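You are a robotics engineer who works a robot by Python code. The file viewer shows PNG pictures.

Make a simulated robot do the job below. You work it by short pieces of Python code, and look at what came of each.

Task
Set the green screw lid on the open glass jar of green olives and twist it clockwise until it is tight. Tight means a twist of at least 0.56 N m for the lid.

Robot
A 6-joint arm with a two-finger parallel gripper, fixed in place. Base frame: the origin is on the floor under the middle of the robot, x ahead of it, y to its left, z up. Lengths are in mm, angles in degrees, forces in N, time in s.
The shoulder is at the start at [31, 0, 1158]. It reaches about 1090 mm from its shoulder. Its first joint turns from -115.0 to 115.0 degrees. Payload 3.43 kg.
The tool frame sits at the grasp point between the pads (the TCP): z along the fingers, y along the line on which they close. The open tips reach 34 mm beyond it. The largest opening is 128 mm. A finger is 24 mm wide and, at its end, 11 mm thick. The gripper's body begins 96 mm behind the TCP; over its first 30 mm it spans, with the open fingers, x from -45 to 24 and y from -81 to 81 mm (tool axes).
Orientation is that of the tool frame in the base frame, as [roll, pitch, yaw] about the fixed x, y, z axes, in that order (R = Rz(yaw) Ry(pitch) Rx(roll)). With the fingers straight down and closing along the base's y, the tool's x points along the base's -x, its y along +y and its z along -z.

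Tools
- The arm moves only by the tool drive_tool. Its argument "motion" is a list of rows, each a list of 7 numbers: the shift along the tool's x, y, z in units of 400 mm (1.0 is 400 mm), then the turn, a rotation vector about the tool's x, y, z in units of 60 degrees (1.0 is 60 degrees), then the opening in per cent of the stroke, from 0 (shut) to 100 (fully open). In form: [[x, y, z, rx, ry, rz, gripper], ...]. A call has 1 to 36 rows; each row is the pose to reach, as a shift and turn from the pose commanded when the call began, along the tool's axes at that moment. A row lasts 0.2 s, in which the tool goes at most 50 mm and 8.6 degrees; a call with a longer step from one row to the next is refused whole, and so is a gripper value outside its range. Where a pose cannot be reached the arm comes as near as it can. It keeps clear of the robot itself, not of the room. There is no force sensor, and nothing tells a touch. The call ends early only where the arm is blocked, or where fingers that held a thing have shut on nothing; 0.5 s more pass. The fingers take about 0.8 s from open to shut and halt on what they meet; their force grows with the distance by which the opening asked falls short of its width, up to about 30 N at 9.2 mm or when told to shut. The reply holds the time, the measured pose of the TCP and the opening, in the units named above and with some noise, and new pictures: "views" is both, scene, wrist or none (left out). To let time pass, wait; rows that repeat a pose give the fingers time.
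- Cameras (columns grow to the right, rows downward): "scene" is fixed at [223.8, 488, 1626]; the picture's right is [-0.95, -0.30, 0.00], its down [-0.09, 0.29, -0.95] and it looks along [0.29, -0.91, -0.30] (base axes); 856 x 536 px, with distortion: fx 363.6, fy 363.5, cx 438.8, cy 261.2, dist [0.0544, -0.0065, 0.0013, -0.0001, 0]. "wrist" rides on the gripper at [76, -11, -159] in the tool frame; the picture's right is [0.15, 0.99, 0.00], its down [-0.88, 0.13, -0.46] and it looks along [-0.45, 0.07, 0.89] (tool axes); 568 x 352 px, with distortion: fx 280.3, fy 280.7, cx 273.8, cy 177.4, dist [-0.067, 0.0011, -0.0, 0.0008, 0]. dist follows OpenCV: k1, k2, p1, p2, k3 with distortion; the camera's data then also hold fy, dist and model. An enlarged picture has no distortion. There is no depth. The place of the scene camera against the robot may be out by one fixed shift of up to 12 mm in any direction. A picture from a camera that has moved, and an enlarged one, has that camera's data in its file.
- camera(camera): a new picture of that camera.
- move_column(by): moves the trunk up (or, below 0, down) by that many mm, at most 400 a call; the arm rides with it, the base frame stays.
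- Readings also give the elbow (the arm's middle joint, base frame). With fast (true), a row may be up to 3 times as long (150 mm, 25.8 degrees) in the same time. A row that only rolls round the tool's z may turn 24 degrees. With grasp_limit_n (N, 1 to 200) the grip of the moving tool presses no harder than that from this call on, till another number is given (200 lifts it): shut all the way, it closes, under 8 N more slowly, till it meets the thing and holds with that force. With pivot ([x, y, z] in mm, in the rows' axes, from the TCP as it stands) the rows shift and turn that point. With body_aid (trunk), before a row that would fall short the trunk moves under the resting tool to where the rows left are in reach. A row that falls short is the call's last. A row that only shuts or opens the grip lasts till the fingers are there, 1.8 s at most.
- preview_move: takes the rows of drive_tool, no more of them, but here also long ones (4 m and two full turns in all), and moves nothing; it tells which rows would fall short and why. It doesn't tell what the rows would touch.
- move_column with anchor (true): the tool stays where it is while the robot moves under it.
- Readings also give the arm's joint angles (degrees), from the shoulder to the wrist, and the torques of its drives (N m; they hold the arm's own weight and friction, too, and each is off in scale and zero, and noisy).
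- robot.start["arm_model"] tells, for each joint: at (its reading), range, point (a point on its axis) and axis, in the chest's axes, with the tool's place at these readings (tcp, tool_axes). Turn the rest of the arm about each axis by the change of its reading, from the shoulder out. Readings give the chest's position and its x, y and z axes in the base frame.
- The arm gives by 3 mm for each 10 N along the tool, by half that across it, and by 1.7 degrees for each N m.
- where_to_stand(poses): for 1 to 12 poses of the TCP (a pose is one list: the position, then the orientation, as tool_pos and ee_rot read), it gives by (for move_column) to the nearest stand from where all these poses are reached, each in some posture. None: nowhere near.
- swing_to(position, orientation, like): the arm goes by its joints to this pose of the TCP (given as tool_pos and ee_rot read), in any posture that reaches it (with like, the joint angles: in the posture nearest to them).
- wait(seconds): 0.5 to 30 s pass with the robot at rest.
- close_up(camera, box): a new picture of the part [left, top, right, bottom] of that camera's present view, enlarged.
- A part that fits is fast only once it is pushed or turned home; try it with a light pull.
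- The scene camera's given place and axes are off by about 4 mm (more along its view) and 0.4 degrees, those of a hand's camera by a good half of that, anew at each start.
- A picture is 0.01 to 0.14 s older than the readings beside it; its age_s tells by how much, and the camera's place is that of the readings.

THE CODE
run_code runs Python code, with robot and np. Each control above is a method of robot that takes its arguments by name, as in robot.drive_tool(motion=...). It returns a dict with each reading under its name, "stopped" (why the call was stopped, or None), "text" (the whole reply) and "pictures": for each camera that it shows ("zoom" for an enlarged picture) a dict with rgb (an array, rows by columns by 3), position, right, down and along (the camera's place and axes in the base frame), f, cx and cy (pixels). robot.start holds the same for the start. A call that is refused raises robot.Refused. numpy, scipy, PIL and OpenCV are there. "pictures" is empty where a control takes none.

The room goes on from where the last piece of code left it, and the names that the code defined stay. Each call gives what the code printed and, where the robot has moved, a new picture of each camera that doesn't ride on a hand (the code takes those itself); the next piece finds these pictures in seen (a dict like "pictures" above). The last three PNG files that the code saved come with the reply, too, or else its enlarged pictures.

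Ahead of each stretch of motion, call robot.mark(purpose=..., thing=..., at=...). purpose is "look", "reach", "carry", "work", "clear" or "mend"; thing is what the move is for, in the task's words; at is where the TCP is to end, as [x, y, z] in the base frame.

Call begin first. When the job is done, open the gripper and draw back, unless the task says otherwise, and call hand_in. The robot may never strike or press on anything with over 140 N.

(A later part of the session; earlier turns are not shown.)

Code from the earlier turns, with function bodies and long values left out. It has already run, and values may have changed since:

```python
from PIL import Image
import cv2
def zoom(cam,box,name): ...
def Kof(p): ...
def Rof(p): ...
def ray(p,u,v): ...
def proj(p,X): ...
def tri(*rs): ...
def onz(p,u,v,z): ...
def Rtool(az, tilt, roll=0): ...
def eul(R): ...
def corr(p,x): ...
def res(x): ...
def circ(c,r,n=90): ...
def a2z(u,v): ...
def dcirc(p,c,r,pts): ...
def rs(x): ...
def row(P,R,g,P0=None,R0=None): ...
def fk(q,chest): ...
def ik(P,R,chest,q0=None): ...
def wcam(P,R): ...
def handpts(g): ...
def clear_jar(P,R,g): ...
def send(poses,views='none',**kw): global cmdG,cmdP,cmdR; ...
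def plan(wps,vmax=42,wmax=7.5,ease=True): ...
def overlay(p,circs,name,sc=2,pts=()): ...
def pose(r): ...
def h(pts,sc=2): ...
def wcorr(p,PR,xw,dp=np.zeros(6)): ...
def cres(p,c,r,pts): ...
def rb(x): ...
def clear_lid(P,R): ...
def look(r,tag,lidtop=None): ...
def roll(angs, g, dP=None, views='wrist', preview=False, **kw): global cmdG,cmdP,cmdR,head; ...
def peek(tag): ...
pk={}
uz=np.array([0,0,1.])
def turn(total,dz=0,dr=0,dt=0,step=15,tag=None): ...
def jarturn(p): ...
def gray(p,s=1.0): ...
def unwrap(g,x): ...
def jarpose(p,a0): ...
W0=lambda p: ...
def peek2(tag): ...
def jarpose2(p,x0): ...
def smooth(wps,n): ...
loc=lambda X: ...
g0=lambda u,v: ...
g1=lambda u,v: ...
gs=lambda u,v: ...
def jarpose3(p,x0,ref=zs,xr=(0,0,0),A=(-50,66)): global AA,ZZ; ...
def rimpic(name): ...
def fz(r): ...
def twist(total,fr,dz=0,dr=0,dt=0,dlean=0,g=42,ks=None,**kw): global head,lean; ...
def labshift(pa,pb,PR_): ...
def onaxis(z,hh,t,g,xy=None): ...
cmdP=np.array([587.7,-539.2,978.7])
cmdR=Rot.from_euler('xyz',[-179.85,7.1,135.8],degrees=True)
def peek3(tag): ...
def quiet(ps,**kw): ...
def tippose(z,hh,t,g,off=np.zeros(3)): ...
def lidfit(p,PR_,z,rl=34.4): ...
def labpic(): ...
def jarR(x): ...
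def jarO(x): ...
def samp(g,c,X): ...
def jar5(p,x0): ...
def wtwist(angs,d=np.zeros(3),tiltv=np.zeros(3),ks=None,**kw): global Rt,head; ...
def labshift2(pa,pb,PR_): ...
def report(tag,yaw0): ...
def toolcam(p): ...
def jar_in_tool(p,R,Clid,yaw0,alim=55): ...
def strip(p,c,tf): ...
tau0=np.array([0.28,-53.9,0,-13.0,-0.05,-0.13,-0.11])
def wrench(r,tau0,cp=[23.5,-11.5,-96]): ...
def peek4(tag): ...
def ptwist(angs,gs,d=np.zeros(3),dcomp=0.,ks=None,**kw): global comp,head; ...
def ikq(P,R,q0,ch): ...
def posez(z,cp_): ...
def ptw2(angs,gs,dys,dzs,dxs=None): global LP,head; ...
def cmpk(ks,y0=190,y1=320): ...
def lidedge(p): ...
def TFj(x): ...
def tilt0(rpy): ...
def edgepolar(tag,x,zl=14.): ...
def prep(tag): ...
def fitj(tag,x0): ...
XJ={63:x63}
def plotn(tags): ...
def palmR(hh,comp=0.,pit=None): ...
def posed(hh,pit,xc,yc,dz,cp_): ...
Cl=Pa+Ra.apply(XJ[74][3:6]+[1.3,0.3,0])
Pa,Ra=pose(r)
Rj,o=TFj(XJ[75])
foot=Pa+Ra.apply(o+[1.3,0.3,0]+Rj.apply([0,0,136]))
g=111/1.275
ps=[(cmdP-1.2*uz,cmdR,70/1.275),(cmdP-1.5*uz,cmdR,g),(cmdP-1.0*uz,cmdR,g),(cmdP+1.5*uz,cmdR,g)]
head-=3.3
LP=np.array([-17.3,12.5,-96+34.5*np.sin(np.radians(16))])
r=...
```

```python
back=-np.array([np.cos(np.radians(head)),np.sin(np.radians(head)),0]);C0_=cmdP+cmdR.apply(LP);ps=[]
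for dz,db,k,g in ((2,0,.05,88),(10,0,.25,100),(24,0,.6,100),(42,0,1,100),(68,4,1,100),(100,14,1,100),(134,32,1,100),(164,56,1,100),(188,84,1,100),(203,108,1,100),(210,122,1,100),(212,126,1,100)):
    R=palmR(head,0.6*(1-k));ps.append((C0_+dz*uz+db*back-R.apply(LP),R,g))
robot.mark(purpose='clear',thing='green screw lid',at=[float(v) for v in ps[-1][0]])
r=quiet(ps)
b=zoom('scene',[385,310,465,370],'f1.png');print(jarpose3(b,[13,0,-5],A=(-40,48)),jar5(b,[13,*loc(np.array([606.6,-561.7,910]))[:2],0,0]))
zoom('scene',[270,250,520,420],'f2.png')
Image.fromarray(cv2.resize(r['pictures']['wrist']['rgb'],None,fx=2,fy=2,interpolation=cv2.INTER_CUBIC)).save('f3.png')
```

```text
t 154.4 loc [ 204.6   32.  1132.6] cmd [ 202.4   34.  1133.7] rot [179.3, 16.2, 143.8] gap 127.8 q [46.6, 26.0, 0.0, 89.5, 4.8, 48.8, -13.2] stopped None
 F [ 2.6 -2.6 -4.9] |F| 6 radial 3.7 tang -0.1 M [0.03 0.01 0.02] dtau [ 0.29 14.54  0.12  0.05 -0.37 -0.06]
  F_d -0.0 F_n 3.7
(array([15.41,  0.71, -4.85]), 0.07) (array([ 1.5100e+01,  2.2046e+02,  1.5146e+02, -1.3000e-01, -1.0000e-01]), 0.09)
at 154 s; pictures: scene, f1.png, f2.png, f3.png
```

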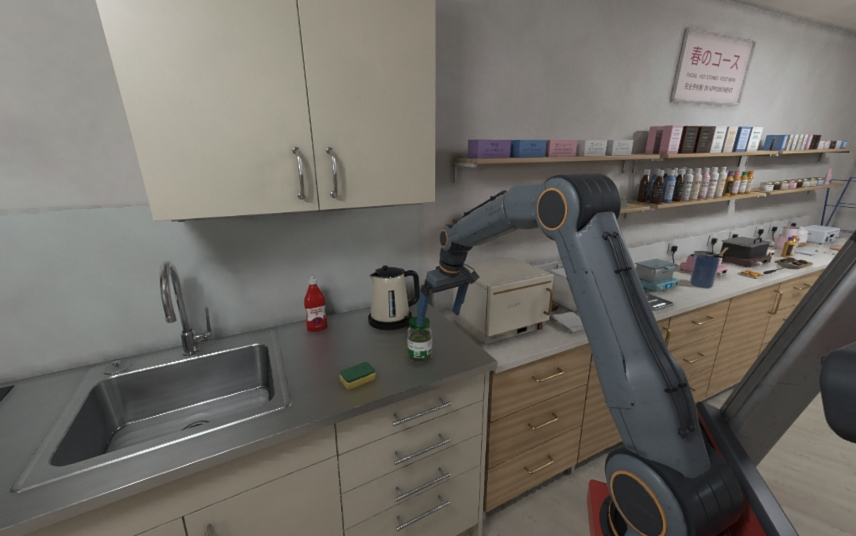

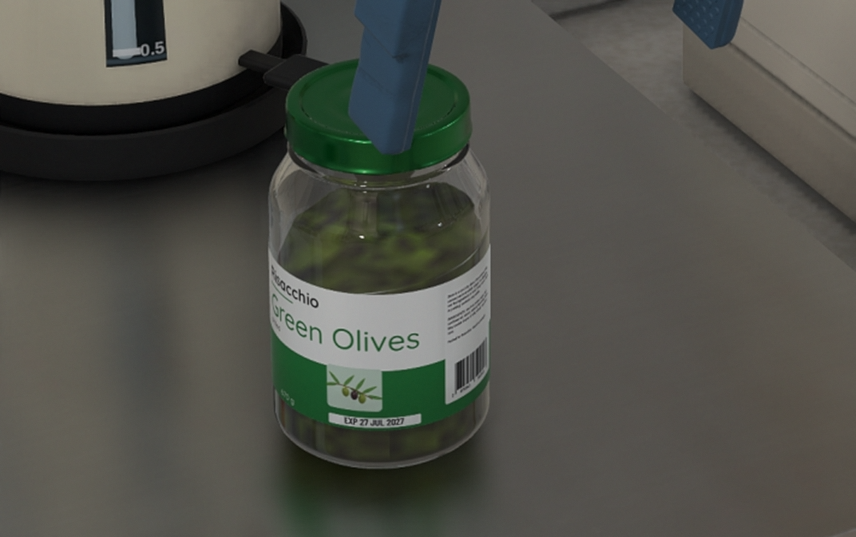

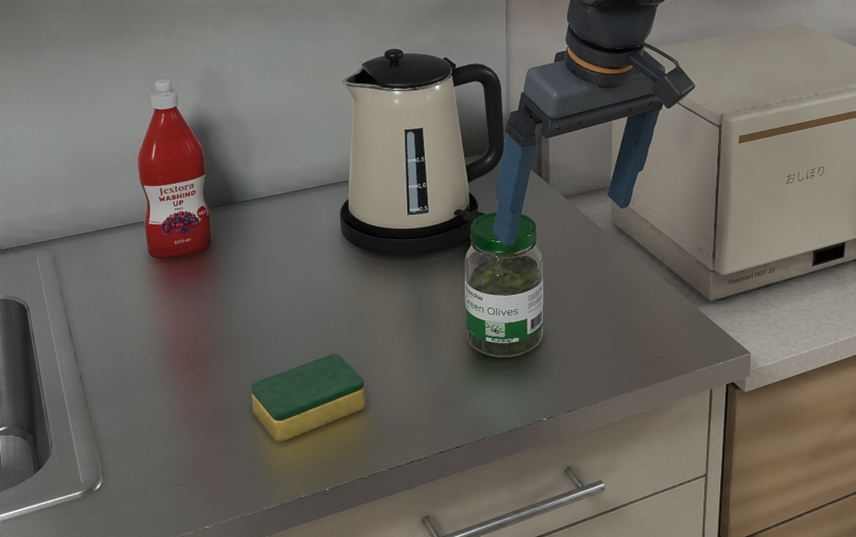

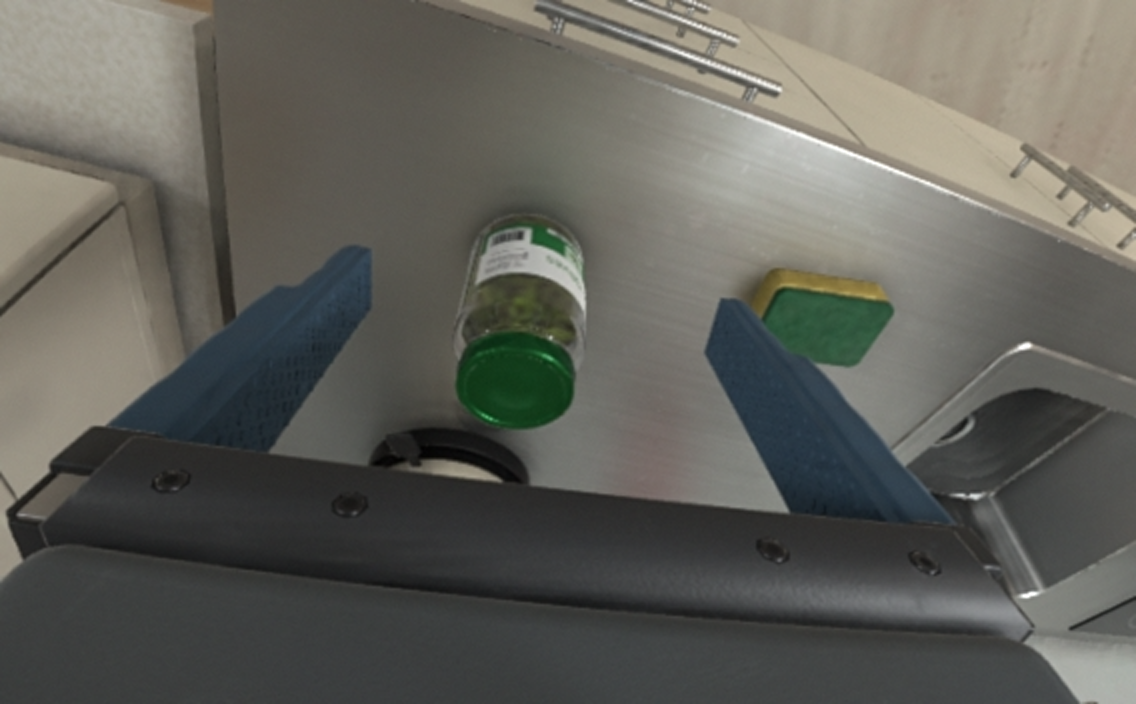

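```python
a=robot.start['pictures']['scene']['rgb'][240:460,140:520];b=robot.camera(camera='scene')['pictures']['scene']['rgb'][240:460,140:520]
Image.fromarray(cv2.resize(np.vstack([a,b]),None,fx=3,fy=3,interpolation=cv2.INTER_CUBIC)).save('f4.png')
zoom('wrist',[170,100,360,220],'f5.png');print(r['tool_pos'],r['finger_gap'])
```

```text
[512.9, -488.2, 1132.6] 127.8
at 154 s; pictures: f4.png, f5.png
```

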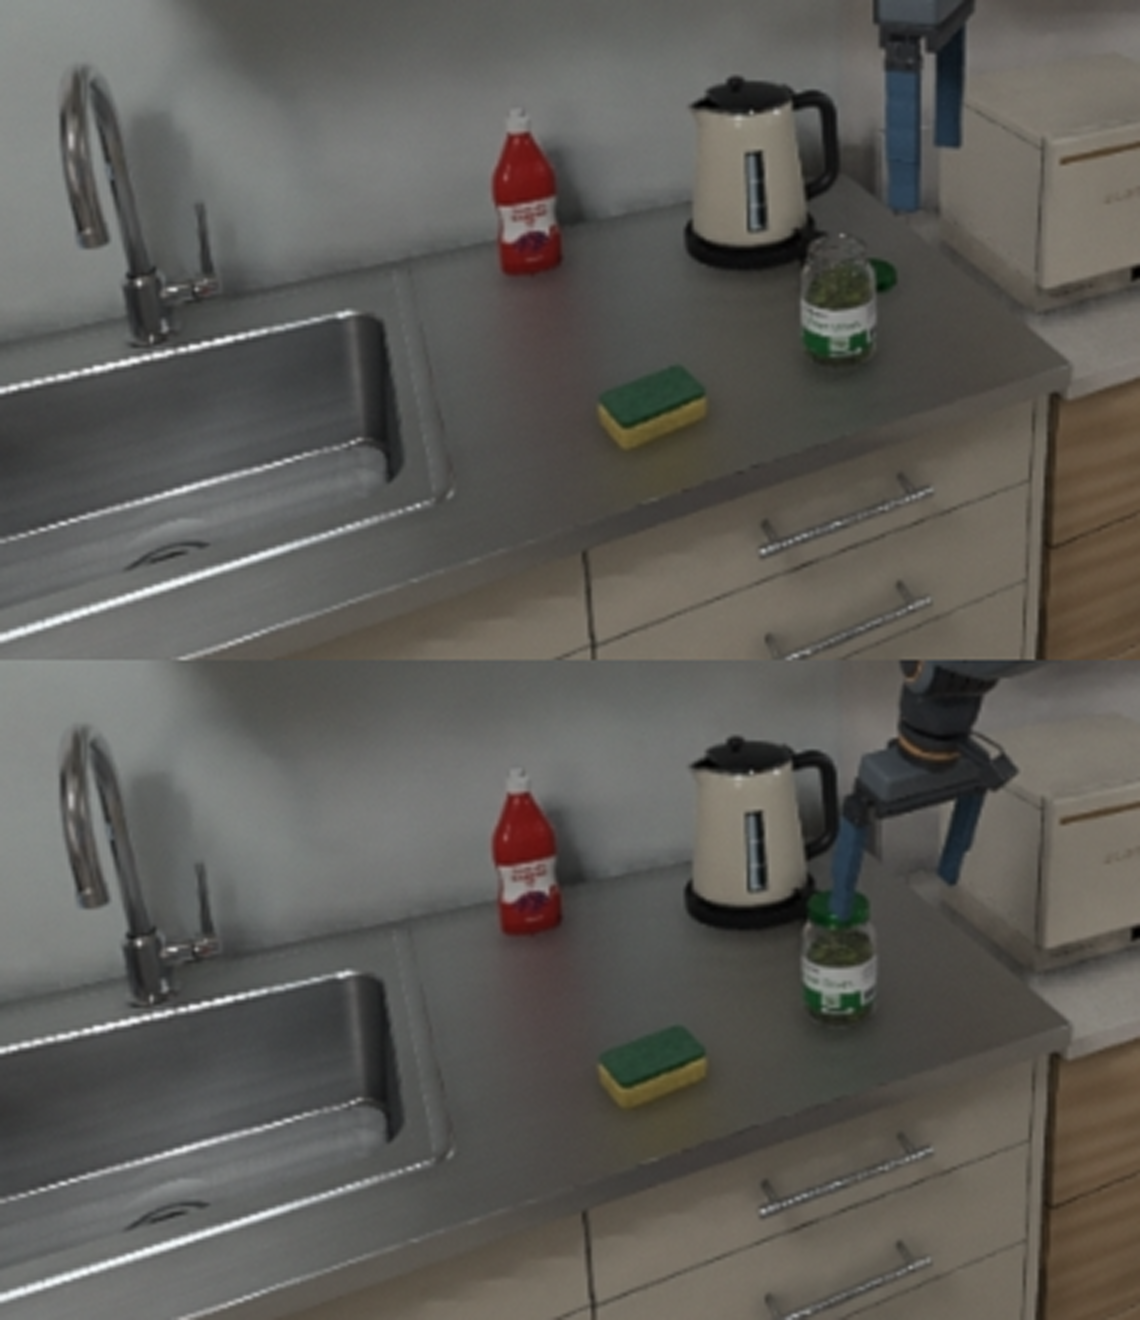

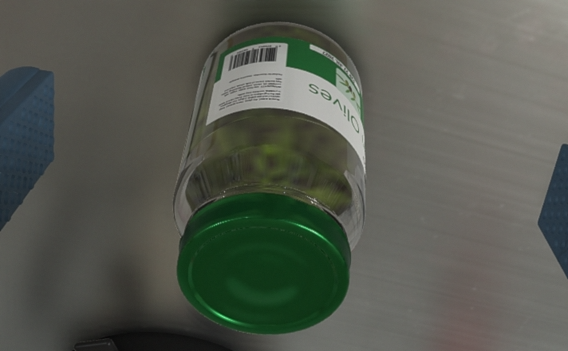

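Request:
hand_in()

```text
Handed in.
```

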